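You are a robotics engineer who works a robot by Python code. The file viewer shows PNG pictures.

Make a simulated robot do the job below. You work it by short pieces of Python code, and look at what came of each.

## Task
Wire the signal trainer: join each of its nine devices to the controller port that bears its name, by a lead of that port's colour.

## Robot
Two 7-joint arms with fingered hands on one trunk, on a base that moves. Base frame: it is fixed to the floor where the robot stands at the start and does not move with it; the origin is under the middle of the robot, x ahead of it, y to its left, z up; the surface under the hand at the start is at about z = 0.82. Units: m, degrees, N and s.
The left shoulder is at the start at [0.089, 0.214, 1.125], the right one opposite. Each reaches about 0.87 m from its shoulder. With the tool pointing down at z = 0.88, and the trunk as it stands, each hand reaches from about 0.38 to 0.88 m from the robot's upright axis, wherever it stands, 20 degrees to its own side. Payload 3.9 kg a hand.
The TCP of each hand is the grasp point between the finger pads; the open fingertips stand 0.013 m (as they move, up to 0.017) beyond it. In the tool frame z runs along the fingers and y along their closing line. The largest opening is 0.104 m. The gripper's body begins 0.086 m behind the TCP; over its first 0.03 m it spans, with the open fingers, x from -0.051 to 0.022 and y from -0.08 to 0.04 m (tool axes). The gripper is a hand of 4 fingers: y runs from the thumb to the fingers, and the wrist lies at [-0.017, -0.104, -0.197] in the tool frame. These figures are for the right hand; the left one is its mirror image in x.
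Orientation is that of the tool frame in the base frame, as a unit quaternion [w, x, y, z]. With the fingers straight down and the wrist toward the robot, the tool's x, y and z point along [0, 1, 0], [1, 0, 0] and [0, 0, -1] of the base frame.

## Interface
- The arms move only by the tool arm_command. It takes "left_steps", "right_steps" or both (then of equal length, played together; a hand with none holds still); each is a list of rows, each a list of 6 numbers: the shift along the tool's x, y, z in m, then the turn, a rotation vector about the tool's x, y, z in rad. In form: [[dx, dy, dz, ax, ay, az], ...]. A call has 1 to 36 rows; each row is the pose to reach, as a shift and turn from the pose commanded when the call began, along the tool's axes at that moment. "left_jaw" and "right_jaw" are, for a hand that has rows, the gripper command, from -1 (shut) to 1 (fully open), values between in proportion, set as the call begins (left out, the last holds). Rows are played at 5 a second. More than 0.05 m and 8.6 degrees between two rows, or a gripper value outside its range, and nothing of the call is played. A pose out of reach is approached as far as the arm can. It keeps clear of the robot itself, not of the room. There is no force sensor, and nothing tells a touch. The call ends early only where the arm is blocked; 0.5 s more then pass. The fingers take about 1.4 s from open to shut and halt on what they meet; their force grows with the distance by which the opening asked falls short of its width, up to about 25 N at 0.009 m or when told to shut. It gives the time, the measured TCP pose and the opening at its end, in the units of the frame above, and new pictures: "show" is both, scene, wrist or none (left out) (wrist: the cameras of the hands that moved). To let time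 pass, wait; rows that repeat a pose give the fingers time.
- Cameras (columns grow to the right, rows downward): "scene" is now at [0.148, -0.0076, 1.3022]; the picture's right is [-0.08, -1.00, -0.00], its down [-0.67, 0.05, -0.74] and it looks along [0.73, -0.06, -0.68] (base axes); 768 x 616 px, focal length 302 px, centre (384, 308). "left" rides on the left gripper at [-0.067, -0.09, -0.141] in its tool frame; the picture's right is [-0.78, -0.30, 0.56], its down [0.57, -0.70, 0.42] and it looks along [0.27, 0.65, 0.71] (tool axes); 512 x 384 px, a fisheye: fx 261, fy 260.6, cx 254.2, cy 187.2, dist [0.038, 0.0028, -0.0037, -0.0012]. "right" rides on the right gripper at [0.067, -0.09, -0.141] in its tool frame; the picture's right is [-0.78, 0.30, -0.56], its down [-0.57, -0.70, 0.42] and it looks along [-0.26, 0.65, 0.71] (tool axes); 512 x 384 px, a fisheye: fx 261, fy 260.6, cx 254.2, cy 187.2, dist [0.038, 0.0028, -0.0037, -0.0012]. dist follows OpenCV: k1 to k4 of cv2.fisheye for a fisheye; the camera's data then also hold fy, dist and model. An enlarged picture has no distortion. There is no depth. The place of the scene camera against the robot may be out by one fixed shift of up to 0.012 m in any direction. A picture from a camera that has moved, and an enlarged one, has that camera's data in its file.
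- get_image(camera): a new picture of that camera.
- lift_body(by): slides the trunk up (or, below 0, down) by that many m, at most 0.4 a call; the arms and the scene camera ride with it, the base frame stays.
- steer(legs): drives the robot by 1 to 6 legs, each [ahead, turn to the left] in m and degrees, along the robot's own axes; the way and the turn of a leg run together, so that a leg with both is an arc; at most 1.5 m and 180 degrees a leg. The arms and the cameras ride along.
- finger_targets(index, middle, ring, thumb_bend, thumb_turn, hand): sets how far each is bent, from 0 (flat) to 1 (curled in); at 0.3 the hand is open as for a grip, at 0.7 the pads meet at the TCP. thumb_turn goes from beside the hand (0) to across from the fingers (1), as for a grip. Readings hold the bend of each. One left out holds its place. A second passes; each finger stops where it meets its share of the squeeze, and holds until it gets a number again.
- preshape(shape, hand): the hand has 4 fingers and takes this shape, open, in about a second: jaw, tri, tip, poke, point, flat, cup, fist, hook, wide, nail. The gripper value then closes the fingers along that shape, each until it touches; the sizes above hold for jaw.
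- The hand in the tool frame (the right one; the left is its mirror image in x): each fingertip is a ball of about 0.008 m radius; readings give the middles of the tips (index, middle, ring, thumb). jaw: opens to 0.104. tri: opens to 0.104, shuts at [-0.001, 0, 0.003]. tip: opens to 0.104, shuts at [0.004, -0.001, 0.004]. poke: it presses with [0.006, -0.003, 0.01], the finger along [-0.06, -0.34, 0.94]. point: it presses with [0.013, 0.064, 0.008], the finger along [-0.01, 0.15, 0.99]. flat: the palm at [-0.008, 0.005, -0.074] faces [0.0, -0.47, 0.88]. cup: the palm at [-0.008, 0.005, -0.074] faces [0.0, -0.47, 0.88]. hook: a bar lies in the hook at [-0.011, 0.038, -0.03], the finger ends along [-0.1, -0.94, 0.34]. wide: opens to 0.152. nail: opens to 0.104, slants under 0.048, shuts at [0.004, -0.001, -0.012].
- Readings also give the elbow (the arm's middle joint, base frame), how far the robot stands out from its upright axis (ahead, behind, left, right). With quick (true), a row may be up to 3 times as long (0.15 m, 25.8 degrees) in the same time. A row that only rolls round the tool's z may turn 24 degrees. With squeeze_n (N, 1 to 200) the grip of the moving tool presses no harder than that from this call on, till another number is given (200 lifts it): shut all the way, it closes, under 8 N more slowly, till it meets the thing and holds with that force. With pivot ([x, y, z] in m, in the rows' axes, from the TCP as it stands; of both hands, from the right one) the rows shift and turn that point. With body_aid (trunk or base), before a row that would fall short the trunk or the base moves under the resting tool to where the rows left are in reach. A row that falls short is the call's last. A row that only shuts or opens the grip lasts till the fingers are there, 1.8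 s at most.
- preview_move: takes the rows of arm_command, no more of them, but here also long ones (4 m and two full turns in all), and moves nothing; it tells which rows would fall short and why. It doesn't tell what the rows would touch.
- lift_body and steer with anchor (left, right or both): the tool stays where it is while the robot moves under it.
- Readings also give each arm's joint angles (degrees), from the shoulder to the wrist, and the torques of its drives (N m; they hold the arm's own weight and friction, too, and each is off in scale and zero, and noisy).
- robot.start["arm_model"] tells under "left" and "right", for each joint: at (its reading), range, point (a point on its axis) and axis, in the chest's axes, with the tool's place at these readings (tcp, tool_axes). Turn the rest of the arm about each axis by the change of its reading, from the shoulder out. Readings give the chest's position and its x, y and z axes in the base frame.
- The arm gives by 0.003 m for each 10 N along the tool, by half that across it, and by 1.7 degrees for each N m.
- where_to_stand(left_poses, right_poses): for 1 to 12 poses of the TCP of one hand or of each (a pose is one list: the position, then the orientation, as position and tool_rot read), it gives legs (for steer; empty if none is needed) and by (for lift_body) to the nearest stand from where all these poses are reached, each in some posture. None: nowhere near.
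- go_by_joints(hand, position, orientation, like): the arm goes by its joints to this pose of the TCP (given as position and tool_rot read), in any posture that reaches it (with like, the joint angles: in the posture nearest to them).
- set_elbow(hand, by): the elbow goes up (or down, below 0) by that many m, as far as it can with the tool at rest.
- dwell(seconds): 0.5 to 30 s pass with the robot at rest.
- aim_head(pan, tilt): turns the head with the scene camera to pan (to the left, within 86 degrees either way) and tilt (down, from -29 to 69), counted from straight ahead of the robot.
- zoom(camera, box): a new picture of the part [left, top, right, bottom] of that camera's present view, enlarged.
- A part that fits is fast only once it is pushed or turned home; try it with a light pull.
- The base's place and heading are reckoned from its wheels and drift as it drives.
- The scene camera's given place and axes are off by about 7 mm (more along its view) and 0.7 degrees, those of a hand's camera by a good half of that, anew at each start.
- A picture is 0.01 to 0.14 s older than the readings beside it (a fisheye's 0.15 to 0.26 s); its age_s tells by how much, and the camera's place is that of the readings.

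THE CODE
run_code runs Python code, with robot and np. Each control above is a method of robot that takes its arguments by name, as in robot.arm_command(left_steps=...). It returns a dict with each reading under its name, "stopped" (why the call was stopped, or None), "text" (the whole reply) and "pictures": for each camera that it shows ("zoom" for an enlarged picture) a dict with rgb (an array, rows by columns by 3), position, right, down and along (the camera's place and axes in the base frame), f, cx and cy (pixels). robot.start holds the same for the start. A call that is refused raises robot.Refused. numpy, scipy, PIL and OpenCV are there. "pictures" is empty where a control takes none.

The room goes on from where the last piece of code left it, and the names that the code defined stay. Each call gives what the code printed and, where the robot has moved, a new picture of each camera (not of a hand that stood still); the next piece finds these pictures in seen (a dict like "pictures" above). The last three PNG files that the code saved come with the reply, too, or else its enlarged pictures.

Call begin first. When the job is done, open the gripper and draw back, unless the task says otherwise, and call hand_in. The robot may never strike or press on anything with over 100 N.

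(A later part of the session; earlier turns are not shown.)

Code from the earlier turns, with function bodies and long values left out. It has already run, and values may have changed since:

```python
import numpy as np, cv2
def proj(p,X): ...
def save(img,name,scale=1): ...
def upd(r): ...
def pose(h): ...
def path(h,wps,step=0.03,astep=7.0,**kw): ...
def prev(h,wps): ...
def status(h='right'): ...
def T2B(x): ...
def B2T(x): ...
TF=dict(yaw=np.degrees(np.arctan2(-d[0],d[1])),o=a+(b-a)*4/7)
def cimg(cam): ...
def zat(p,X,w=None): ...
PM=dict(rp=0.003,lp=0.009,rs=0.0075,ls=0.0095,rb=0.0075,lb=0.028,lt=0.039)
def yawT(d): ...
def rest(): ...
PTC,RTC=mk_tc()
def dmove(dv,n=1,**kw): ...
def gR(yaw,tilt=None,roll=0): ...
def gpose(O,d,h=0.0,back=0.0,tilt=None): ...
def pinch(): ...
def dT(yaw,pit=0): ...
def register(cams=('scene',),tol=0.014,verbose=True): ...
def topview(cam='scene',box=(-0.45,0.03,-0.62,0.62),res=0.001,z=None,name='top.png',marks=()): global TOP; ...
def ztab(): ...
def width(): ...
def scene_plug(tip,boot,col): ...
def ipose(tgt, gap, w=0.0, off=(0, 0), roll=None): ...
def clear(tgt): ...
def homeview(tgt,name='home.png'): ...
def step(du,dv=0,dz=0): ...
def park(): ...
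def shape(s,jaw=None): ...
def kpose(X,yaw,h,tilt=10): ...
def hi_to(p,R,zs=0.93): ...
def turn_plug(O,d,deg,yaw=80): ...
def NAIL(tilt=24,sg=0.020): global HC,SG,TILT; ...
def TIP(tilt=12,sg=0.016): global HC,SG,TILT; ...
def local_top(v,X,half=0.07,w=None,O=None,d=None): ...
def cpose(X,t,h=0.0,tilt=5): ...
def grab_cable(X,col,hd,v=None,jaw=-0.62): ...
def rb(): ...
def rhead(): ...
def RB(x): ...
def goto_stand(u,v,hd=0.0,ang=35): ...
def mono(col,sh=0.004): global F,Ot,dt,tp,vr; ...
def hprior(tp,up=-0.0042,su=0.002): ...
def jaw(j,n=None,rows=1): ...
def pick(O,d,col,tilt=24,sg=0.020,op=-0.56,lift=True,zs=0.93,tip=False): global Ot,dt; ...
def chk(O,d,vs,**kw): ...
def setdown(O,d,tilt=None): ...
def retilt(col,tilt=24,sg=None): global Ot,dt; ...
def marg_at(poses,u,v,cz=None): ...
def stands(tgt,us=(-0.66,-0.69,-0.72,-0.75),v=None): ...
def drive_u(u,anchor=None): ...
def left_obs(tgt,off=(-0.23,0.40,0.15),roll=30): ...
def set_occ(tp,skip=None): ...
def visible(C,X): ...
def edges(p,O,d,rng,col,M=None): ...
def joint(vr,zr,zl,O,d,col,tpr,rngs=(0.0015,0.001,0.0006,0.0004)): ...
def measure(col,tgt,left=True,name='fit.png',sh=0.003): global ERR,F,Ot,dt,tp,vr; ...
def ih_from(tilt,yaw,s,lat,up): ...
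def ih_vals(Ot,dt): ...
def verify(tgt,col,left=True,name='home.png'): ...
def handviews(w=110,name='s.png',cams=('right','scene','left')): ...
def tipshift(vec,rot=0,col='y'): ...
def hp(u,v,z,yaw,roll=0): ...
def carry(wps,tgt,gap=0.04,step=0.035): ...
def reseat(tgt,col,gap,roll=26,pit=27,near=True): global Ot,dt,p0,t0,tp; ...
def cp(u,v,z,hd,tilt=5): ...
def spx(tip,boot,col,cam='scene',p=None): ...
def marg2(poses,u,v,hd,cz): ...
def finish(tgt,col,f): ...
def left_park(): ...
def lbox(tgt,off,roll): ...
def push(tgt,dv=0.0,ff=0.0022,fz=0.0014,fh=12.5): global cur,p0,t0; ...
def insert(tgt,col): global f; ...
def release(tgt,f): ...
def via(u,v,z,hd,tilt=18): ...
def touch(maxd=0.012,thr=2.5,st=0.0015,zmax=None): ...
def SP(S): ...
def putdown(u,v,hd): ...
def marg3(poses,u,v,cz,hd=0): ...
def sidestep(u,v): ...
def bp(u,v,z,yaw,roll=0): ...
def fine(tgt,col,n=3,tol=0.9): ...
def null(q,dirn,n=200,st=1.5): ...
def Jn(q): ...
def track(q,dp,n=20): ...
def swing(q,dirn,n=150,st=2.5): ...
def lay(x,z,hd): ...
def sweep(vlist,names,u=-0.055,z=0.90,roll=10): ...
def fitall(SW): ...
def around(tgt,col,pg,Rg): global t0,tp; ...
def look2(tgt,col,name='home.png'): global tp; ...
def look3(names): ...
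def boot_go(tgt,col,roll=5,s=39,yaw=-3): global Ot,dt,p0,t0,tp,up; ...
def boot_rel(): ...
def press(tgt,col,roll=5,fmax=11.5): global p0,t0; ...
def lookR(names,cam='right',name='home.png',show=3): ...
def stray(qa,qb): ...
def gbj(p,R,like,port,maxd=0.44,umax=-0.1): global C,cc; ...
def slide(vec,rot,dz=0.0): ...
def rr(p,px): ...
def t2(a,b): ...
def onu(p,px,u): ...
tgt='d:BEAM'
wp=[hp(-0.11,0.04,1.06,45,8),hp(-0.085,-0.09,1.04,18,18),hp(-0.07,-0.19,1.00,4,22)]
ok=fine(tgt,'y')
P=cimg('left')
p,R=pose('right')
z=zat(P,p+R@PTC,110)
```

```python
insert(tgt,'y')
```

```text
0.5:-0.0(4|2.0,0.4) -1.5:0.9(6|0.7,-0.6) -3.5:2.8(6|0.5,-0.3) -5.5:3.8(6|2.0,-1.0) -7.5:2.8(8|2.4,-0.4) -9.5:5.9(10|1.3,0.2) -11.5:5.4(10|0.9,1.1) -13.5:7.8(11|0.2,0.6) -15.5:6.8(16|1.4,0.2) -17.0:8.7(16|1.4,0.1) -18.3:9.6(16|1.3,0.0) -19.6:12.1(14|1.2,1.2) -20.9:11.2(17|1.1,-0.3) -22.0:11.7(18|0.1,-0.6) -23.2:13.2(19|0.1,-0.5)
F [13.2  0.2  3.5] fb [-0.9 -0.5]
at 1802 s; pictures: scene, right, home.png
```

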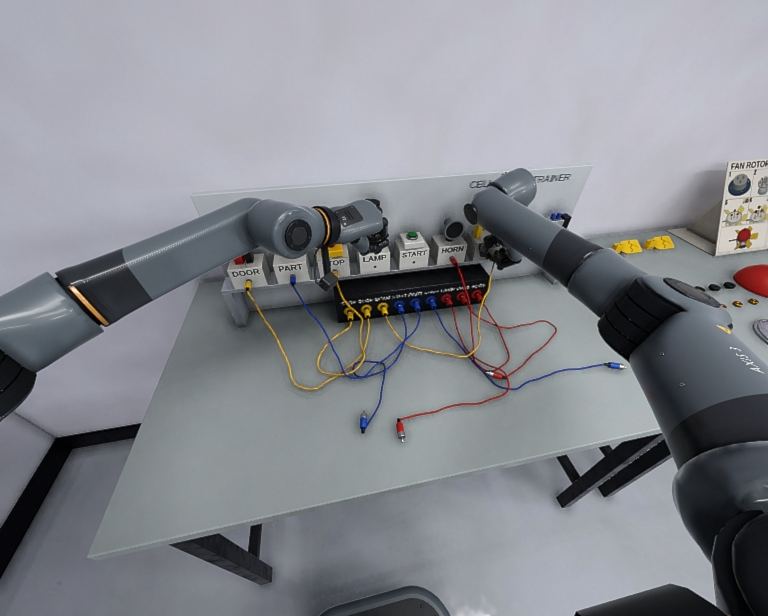

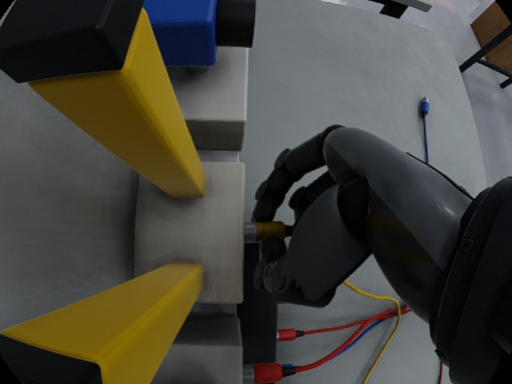

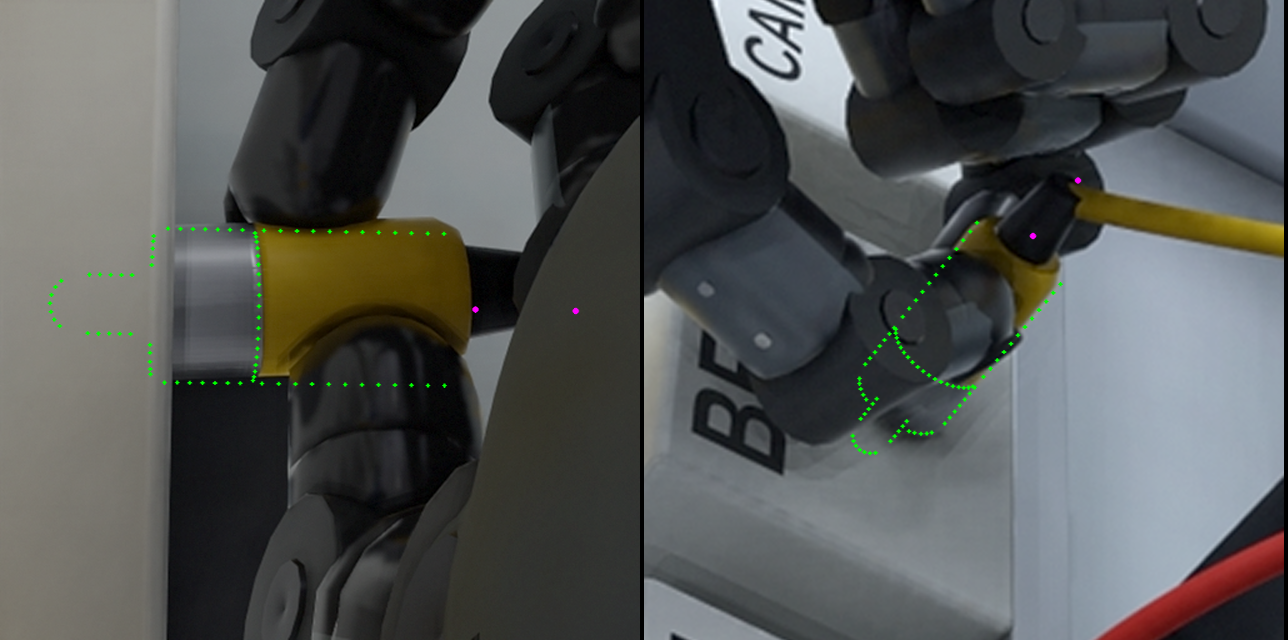

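```python
f=step(0,1.3,0); release(tgt,f); verify(tgt,'y')
```

```text
(0, 1.3, 0) [19.  -0.2  3.6] F [12.1  1.8  4.7] w 24.1 q [-0.176, 0.888, -0.353, 0.235] 
eased [3.4 1.8 1.1]
VERIFY d:BEAM [-0.76  0.7  -0.05] (-0.2, 2.7) 98 113
at 1808 s; pictures: scene, right, home.png
```

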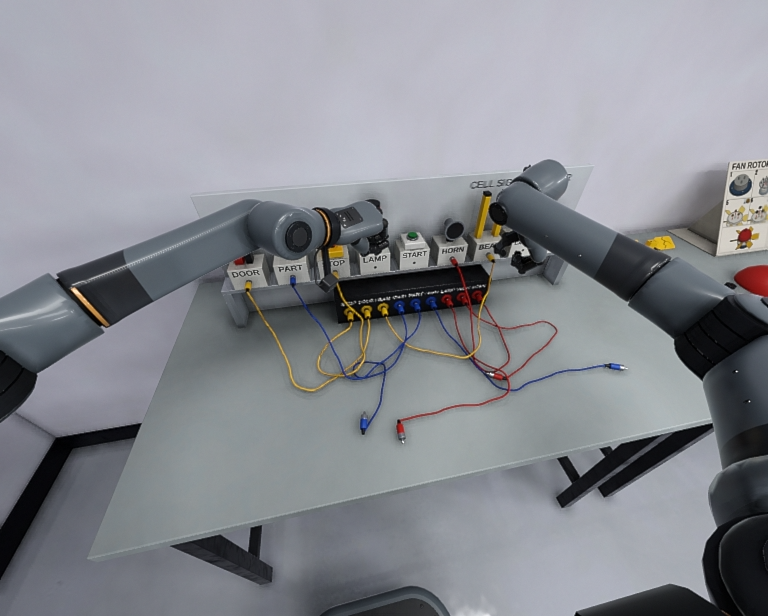

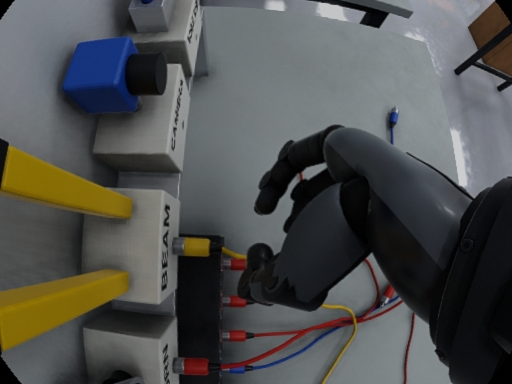

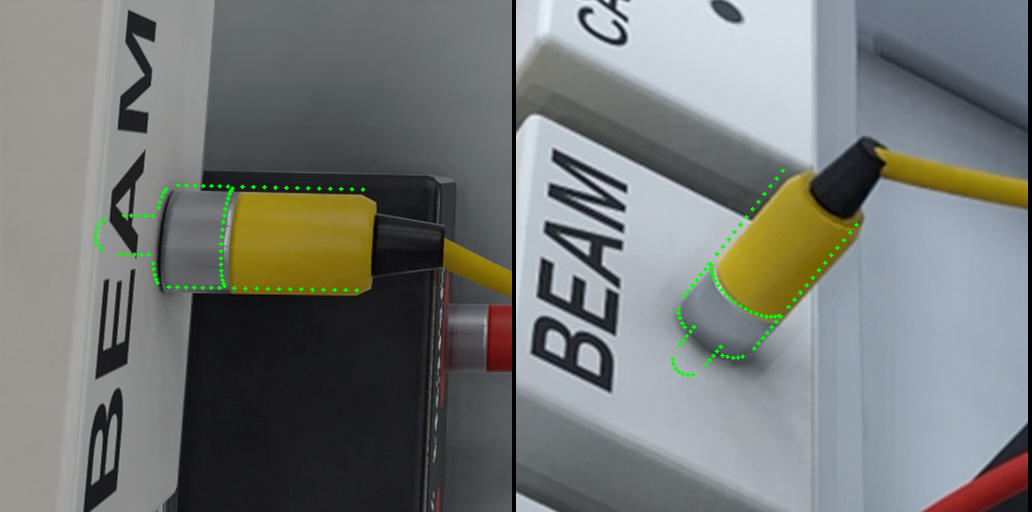

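```python
dmove([0,0,0.02]-dT(0)*0.04,2); left_park()
def park2():
    # stay forward of the shoulder so that it does not flip
    p,R=pose('right'); t=B2T(p); x=rb()
    wp=[(T2B((min(t[0],-0.12),t[1]-0.03,max(t[2],0.98))),gR(TF['yaw']+25,22,10)),(T2B((x[0]+0.52,x[1]-0.56,1.02)),gR(TF['yaw']+80,18))]
    r=path('right',wp,step=0.04,astep=8); rest(); return r
park2(); status()
upd(robot.lift_body(by=-0.07)); rest(); status()
topview(box=(-0.42,0.02,-0.55,0.45),res=0.0008)
```

```text
right p [0.5582, -0.5138, 1.021] q [-0.096, 0.9, 0.407, 0.12] w 0.0233 J [21.2, 117.6, -40.1, 99.5, 117.2, -34.1, 26.7] elbow [0.1639, -0.3211, 1.316] chest [0.2125, 0.1687, 1.1913]
right p [0.558, -0.5141, 0.9504] q [-0.096, 0.9, 0.407, 0.12] w 0.0233 J [22.6, 117.3, -41.5, 99.7, 116.6, -34.1, 27.0] elbow [0.1631, -0.3215, 1.2435] chest [0.2114, 0.1688, 1.1226]
at 1818 s; pictures: scene, right, left, top.png
```

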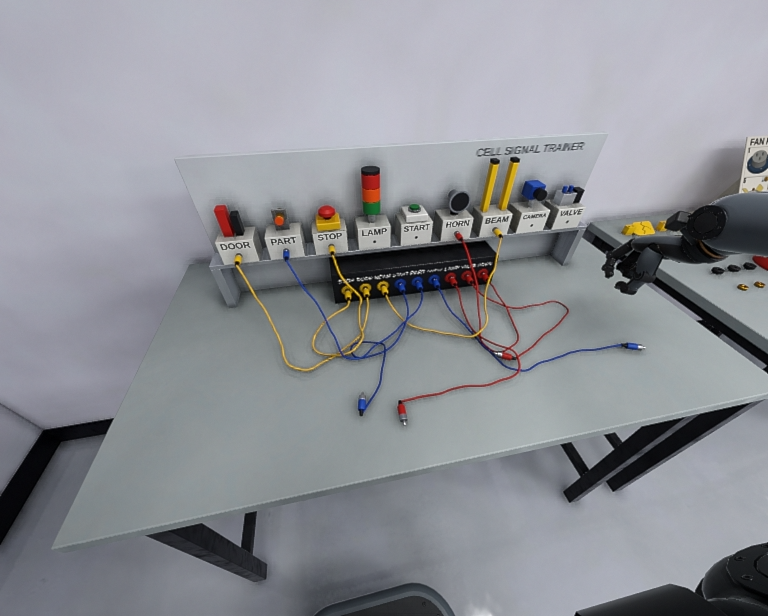

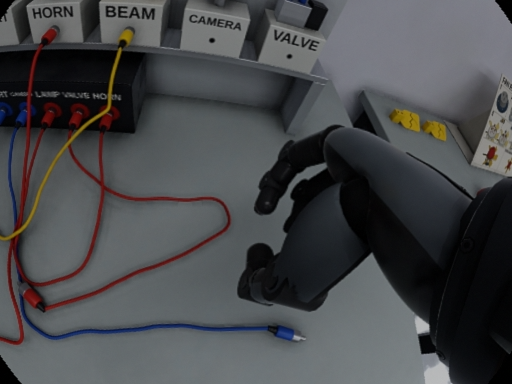

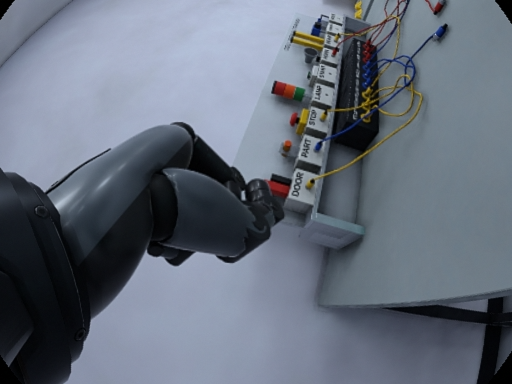

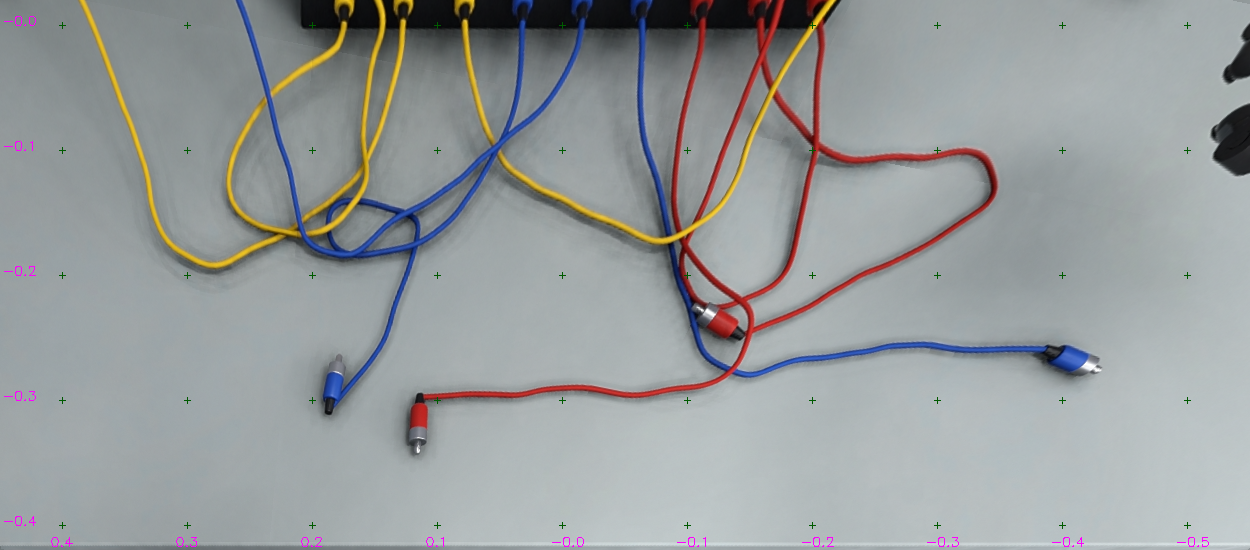

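```python
X=T2B((-0.199,-0.243,ztab()+0.0015))
gbj(T2B((-0.22,-0.26,0.97)),gR(TF['yaw']+115,8),[10,70,0,105,80,-70,20],np.array([-0.2,-0.2,1.0]),maxd=0.5,umax=-0.15)
res=grab_cable(X,'r',116); print(res,width()); status()
```

```text
[-13.  81.  25. 107.  93. -69.   2.] 0.0 [-0.22 -0.34  0.93] [-0.18 -0.22  0.97] maxd 0.15
right p [0.5603, -0.4308, 0.9704] q [-0.057, 0.74, 0.668, 0.041] w 0.0232 J [-12.0, 80.6, 25.5, 106.9, 92.1, -70.3, 2.3] elbow [0.1401, -0.3389, 1.0828] chest [0.2111, 0.1692, 1.1182]
39.5
cable [-0.1972 -0.2424  0.821 ] (115.9, 0.0) {'d0': np.float64(0.2), 'w': np.float64(3.9), 'l': 24}
touch [-0.196  -0.2422  0.8282] [ 4.  -1.1 -5.6]
shut 24.3 (array([ 0.0083,  0.0091, -0.0127]), array([ 0.0003, -0.0138, -0.014 ]))
(array([ 0.5877, -0.4215,  0.821 ]), array([-0.1727,  0.985 ,  0.    ])) 24.3
right p [0.5914, -0.4251, 0.8146] q [-0.03, 0.641, 0.766, 0.028] w 0.0084 J [-0.9, 70.3, 1.3, 97.2, 88.5, -59.5, -22.7] elbow [0.173, -0.3344, 1.0209] chest [0.2109, 0.1695, 1.1182]
at 1828 s; pictures: scene, right, 4699_zoom.png, 4700_zoom.png, 4701_zoom.png
```

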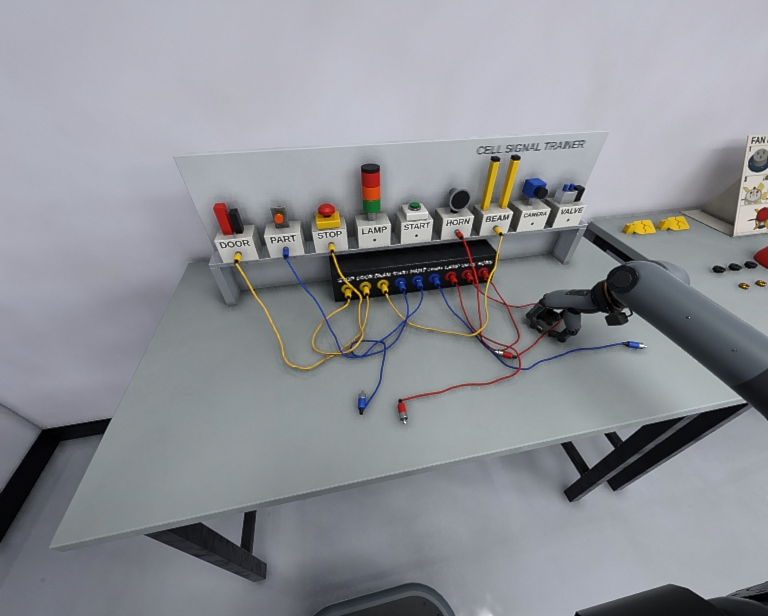

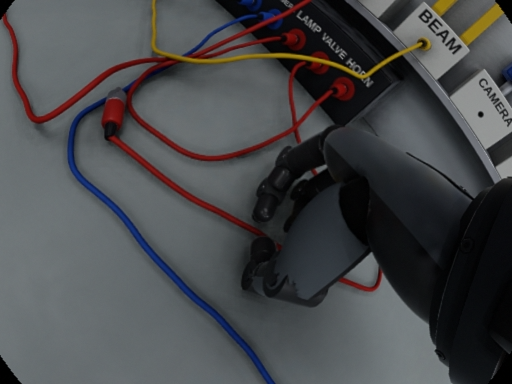

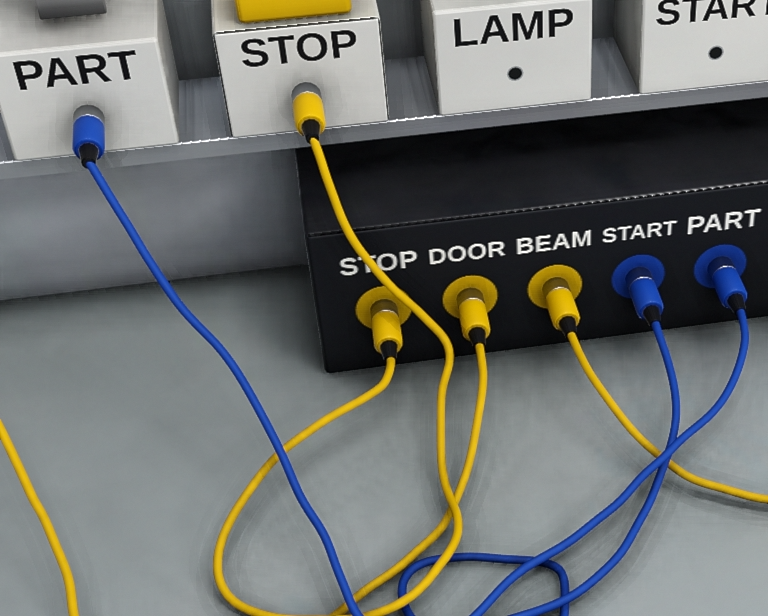

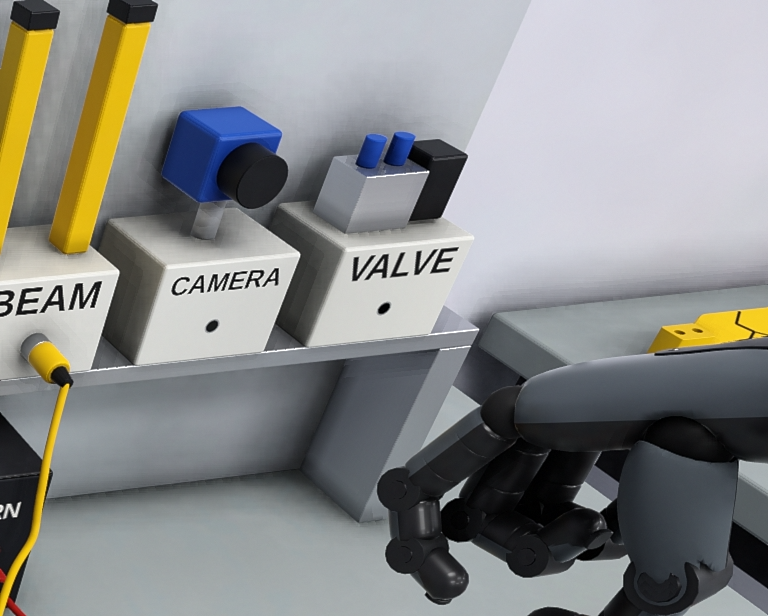

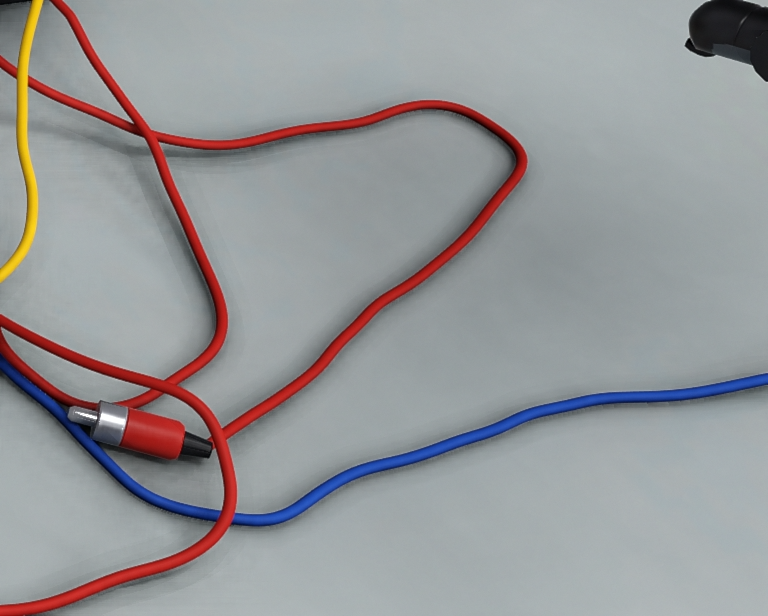

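```python
handviews(cams=('right','scene'),name='a.png')
dmove([0,0,0.0015]); jaw(-1,25); rest(); print(width(), pinch())
handviews(cams=('right','scene'))
```

```text
15.2 [-0.1967 -0.2412  0.8289]
at 1830 s; pictures: scene, right, a.png, s.png
```

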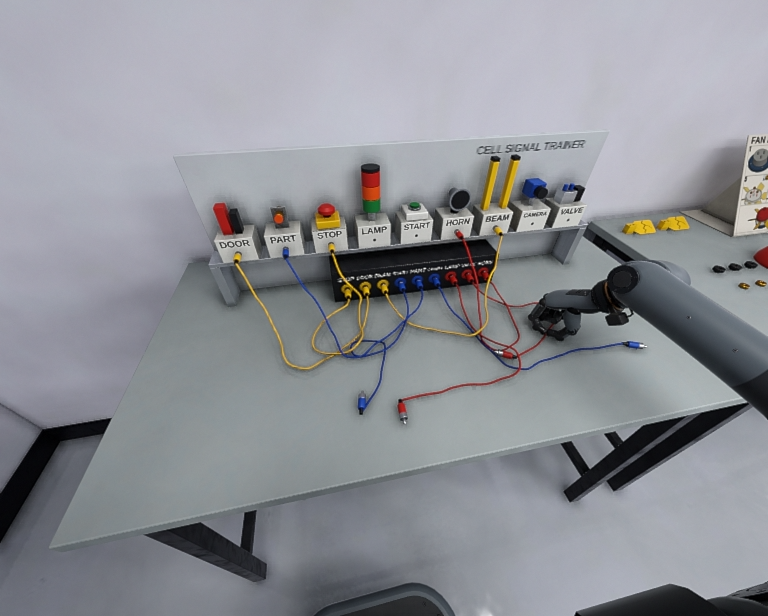

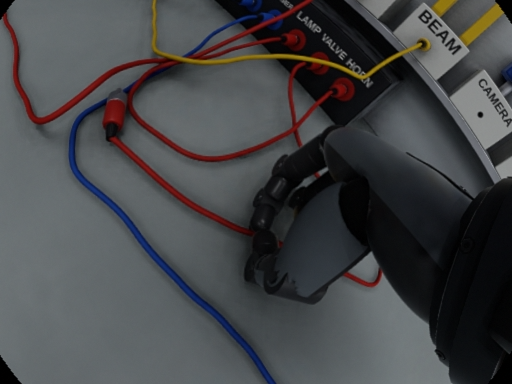

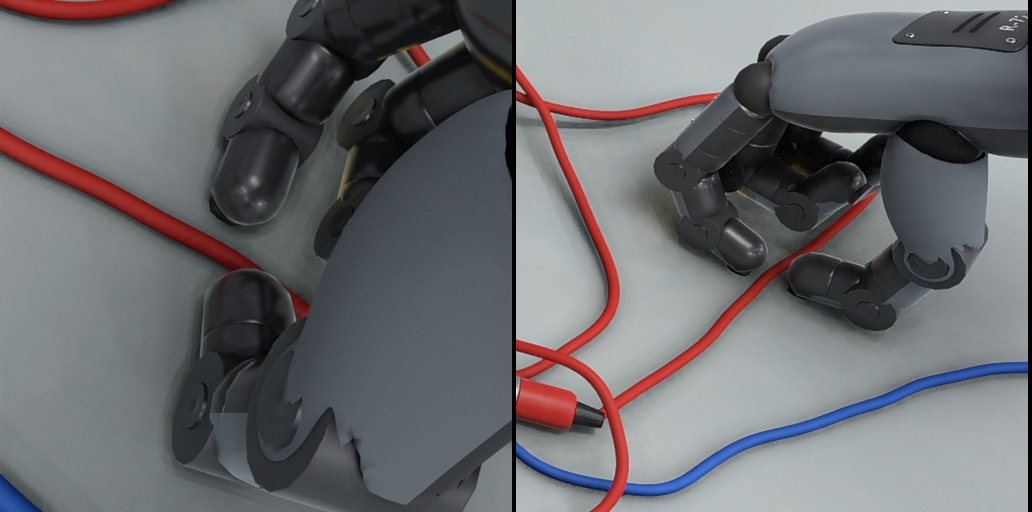

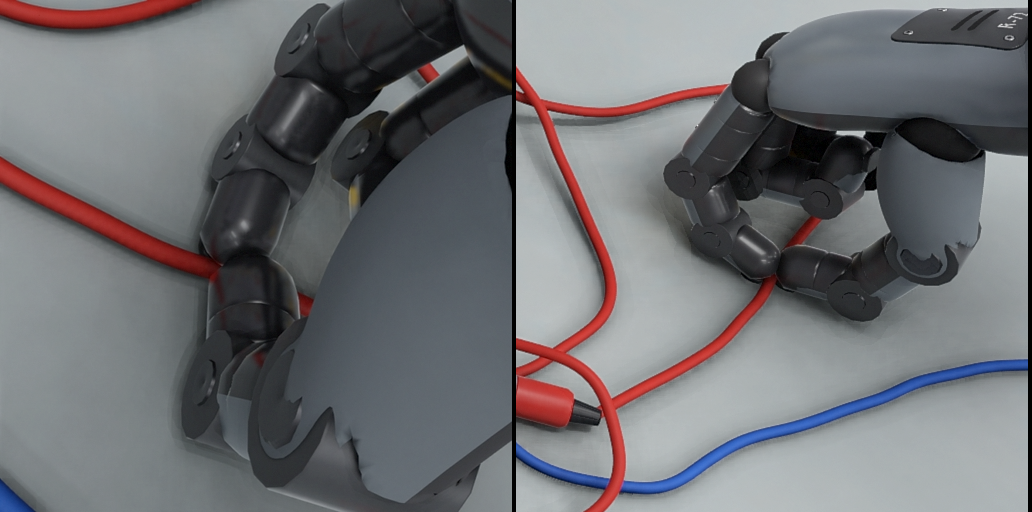

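```python
dmove([0,0,0.015],3); rest(); print(width()); handviews(cams=('right','scene'))
```

```text
14.6
at 1832 s; pictures: scene, right, s.png
```

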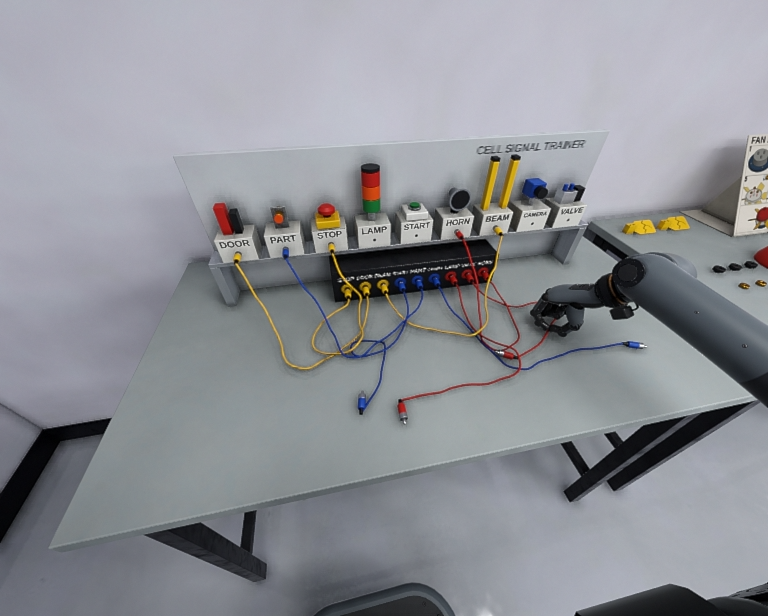

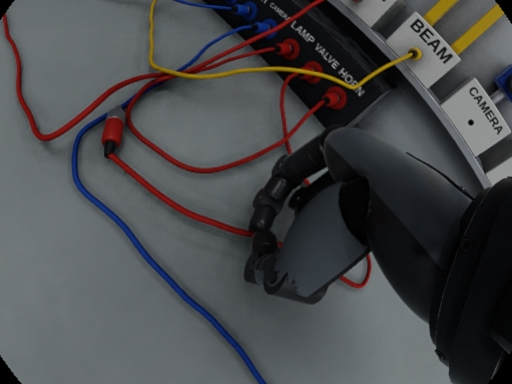

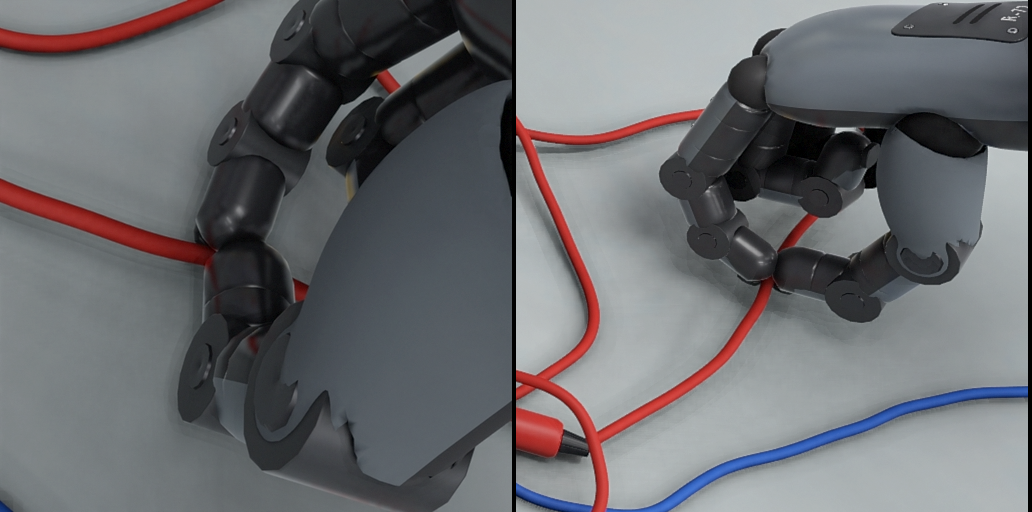

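```python
slide((0.025,-0.09),-8); slide((0.0,-0.11),-12); handviews(w=300,cams=('right','scene'))
```

```text
w 14.6
w 14.6
Traceback (most recent call last):
  File "code262", line 1, in <module>
    slide((0.025,-0.09),-8); slide((0.0,-0.11),-12); handviews(w=300,cams=('right','scene'))
                                                     ~~~~~~~~~^^^^^^^^^^^^^^^^^^^^^^^^^^^^^^
  File "code82", line 4, in handviews
    P=cimg(k); z=zat(P,c,{'right':w*1.3,'scene':128,'left':86}[k]); ims.append(crop(draw(z,None,None,scale=1 if k!='left' else 2),proj(z,c),256,1 if k!='left' else 2))
                 ~~~^^^^^^^^^^^^^^^^^^^^^^^^^^^^^^^^^^^^^^^^^^^^^^
Refused: -6.0 is not a number from 0 to 384
at 1840 s; pictures: scene, right
```

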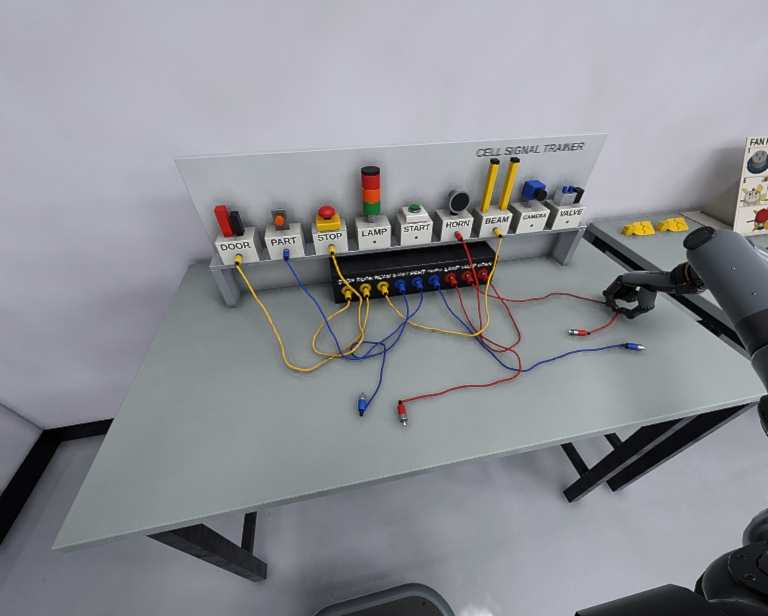

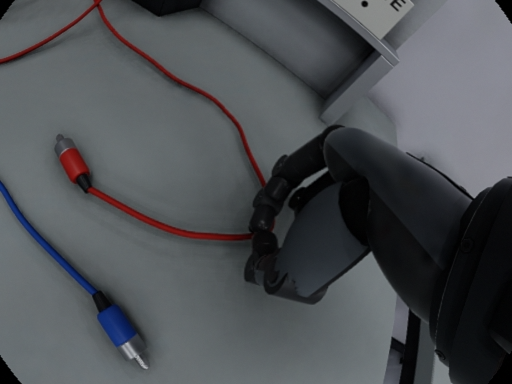

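```python
dmove([0,0,-0.008],2); jaw(-0.3); dmove([0,0,0.025],3); rest(); handviews(cams=('right','scene'),name='a.png')
dmove([0,0,0.10],4); rest()
topview(box=(-0.42,0.02,-0.55,0.45),res=0.0008)
```

```text
at 1845 s; pictures: scene, right, a.png, top.png
```

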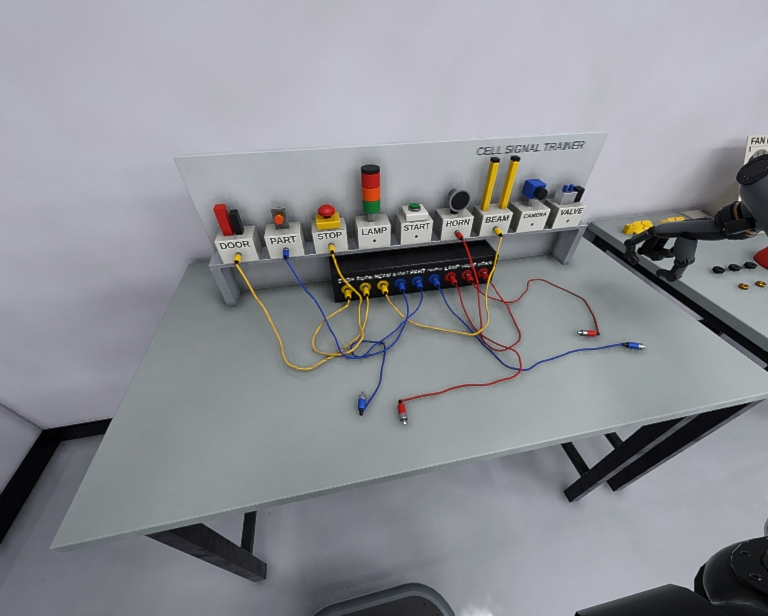

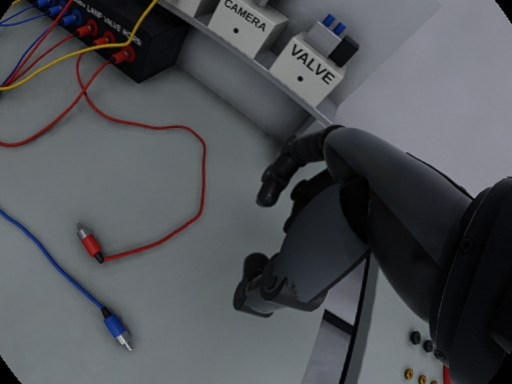

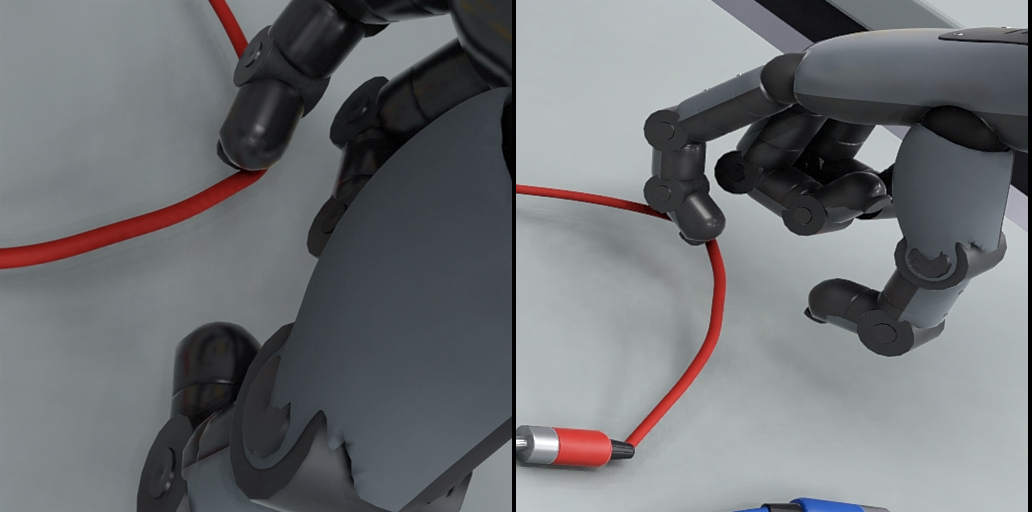

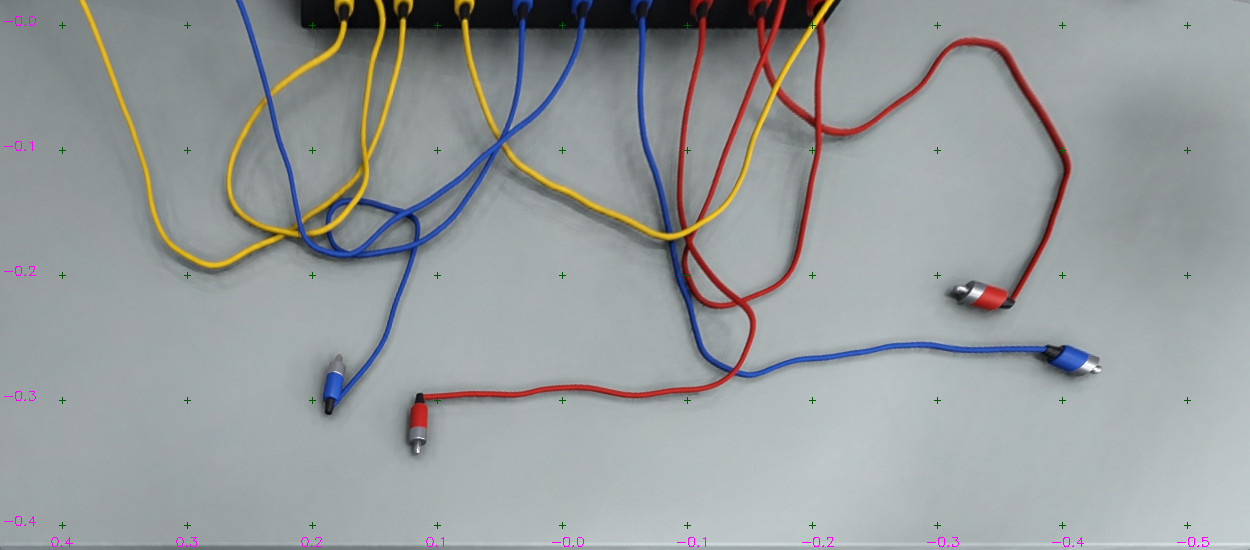

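```python
out=scene_plug((418,452),(419,394),'r'); O,d=out[0],out[1]
P=cimg('scene'); zs=zat(P,T2B((0.065,0.1,1.08))); save(zs['rgb'],'s.png'); ZL=zs
for h in (1.10,1.11,1.12): print(h,proj(zs,T2B((0.065,0.1,h))))
NAIL(27,0.021); ps=[gpose(O,d,0.1),gpose(O,d,0.0)]
for bu in (-0.72,-0.78,-0.82): print(bu,marg3(ps,bu,0.22,1.12))
tgt='d:LAMP'; Ot,dt=ih_from(25,-6,20,-3,-4); MINP=27
for ROLL in (29,35,42):
    ps=[ipose(tgt,0.07),ipose(tgt,0.04),ipose(tgt,-0.02,1)]; p,R=ipose(tgt,-PM['lp'],1)
    print('   ',ROLL,[(bu,cz,round(marg3(ps,bu,0.22,cz)[0])) for cz in (1.2,1.26) for bu in (-0.72,-0.76)],B2T(p+R@PTC).round(3))
```

```text
scene plug [-0.3349  0.1167  0.8259] (177.0, 0.1) 72 83 91
1.1 [382.3624 249.7339]
1.11 [381.3884 219.6252]
1.12 [380.3931 188.8576]
-0.72 (np.float64(19.09557339926073), array([ 37.7381,  65.3658, -47.6576, 120.6505, 102.637 , -66.4759, -12.7521]))
-0.78 (np.float64(33.04224707018503), array([ 45.6875,  58.9129, -50.8193, 106.5921, 105.5916, -69.9871, -17.9128]))
-0.82 (np.float64(37.254966284984675), array([ 50.3025,  53.7949, -52.0404,  96.0014, 106.784 , -72.8746, -21.8174]))
    29 [(-0.72, 1.2, 0), (-0.76, 1.2, 6), (-0.72, 1.26, 7), (-0.76, 1.26, -1)] [0.042 0.085 1.134]
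    35 [(-0.72, 1.2, 1), (-0.76, 1.2, 6), (-0.72, 1.26, 8), (-0.76, 1.26, -1)] [0.042 0.067 1.132]
    42 [(-0.72, 1.2, 3), (-0.76, 1.2, 11), (-0.72, 1.26, 11), (-0.76, 1.26, 15)] [0.042 0.047 1.126]
at 1845 s; pictures: s.png
```

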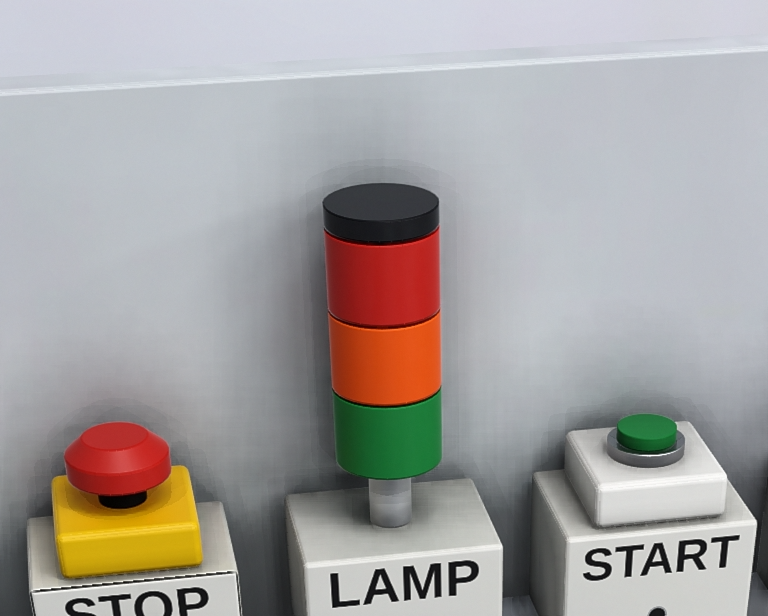

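```python
ob=scene_plug((340,355),(329,414),'b'); Ob,db=ob[0],ob[1]
OR_,dR_=O,d
for bu,bv in [(-0.74,0.22),(-0.74,0.32),(-0.78,0.32),(-0.74,0.40),(-0.78,0.40),(-0.82,0.40)]:
    NAIL(26,0.021); a=marg3([gpose(O,d,0.1),gpose(O,d,0.0)],bu,bv,1.12)[0]
    TIP(10,0.012); b=marg3([gpose(Ob,db,0.1),gpose(Ob,db,0.0)],bu,bv,1.12)[0]
    NAIL(26,0.021); ROLL=33; m=[]
    for t_ in ('d:LAMP','d:START'):
        ps=[ipose(t_,0.07),ipose(t_,0.04),ipose(t_,-0.02,1)]; m.append([round(marg3(ps,bu,bv,cz)[0]) for cz in (1.14,1.22)])
    print(bu,bv,round(a),round(b),m)
```

```text
scene plug [-0.2742  0.1805  0.8259] (-11.3, 0.0) 70 74 84
-0.74 0.22 23 15 [[0, 5], [5, 12]]
-0.74 0.32 27 14 [[5, 12], [16, 17]]
-0.78 0.32 36 9 [[-1, -1], [-1, -1]]
-0.74 0.4 33 8 [[11, 14], [25, 26]]
-0.78 0.4 31 3 [[-1, -1], [-1, -1]]
-0.82 0.4 28 0 [[-1, -1], [-1, -1]]
at 1845 s; pictures: 4772_zoom.png, 4773_zoom.png, 4774_zoom.png
```

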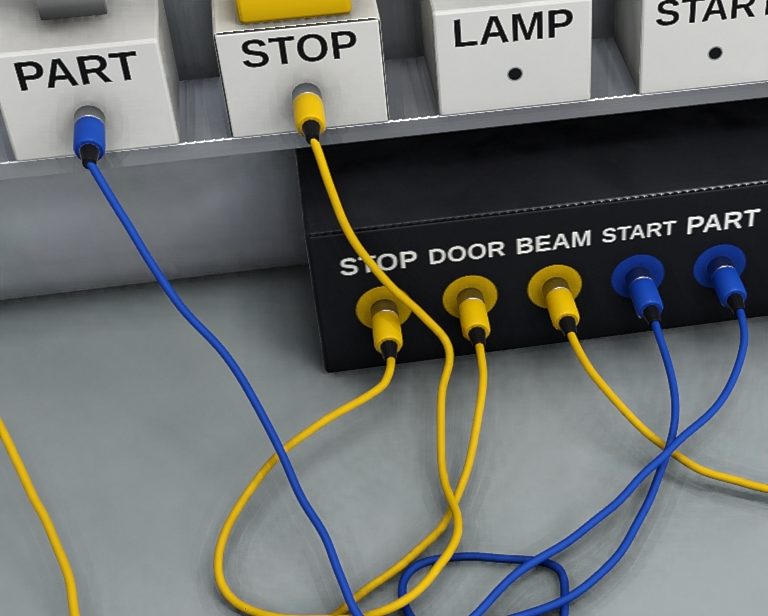

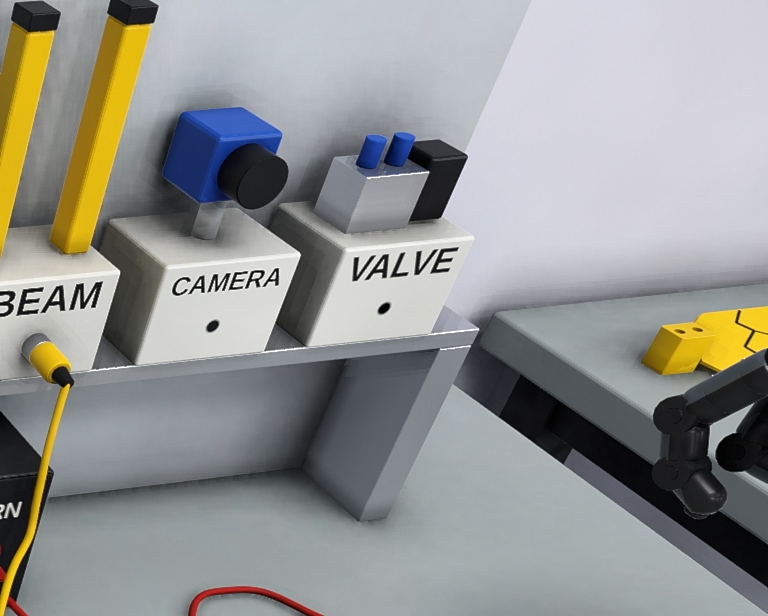

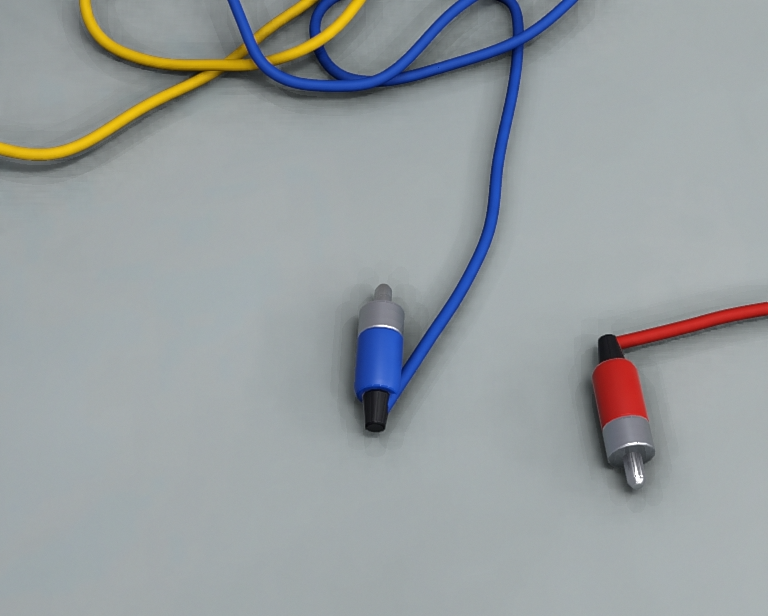

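```python
def shuffle(u,v,back=0.22):
    x=rb(); h=rhead(); dv=v-x[1]; a=-np.degrees(np.arctan2(dv,back)); L=np.hypot(dv,back)
    r=upd(robot.steer(legs=[[0,float(a-h)],[float(-L),0],[0,float(-a)],[float(u-(x[0]-back)),0]])); print(r['stopped']); rest(); return r
x=rb(); via(x[0]+0.47,x[1]-0.42,1.06,95,12); status()
PB=(B2T(Ob),yawT(db)[0]); PRd=(B2T(OR_),yawT(dR_)[0])
shuffle(-0.735,0.40)
upd(robot.aim_head(pan=-20,tilt=42)); rest()
register(('scene',),tol=0.03); register(('scene',))
```

```text
right p [0.5496, -0.3672, 1.0586] q [-0.072, 0.844, 0.527, 0.073] w 0.0366 J [-18.9, 82.4, 41.8, 122.7, 86.3, -79.1, 37.9] elbow [0.12, -0.336, 1.1013] chest [0.211, 0.1695, 1.1207]
None
reg [] [0. 0. 0.] cost 0.0 robot [-0.728   0.3984] 0.3
reg [] [0. 0. 0.] cost 0.0 robot [-0.728   0.3984] 0.3
at 1857 s; pictures: scene, right, left, 4787_zoom.png, 4788_zoom.png, 4789_zoom.png
```

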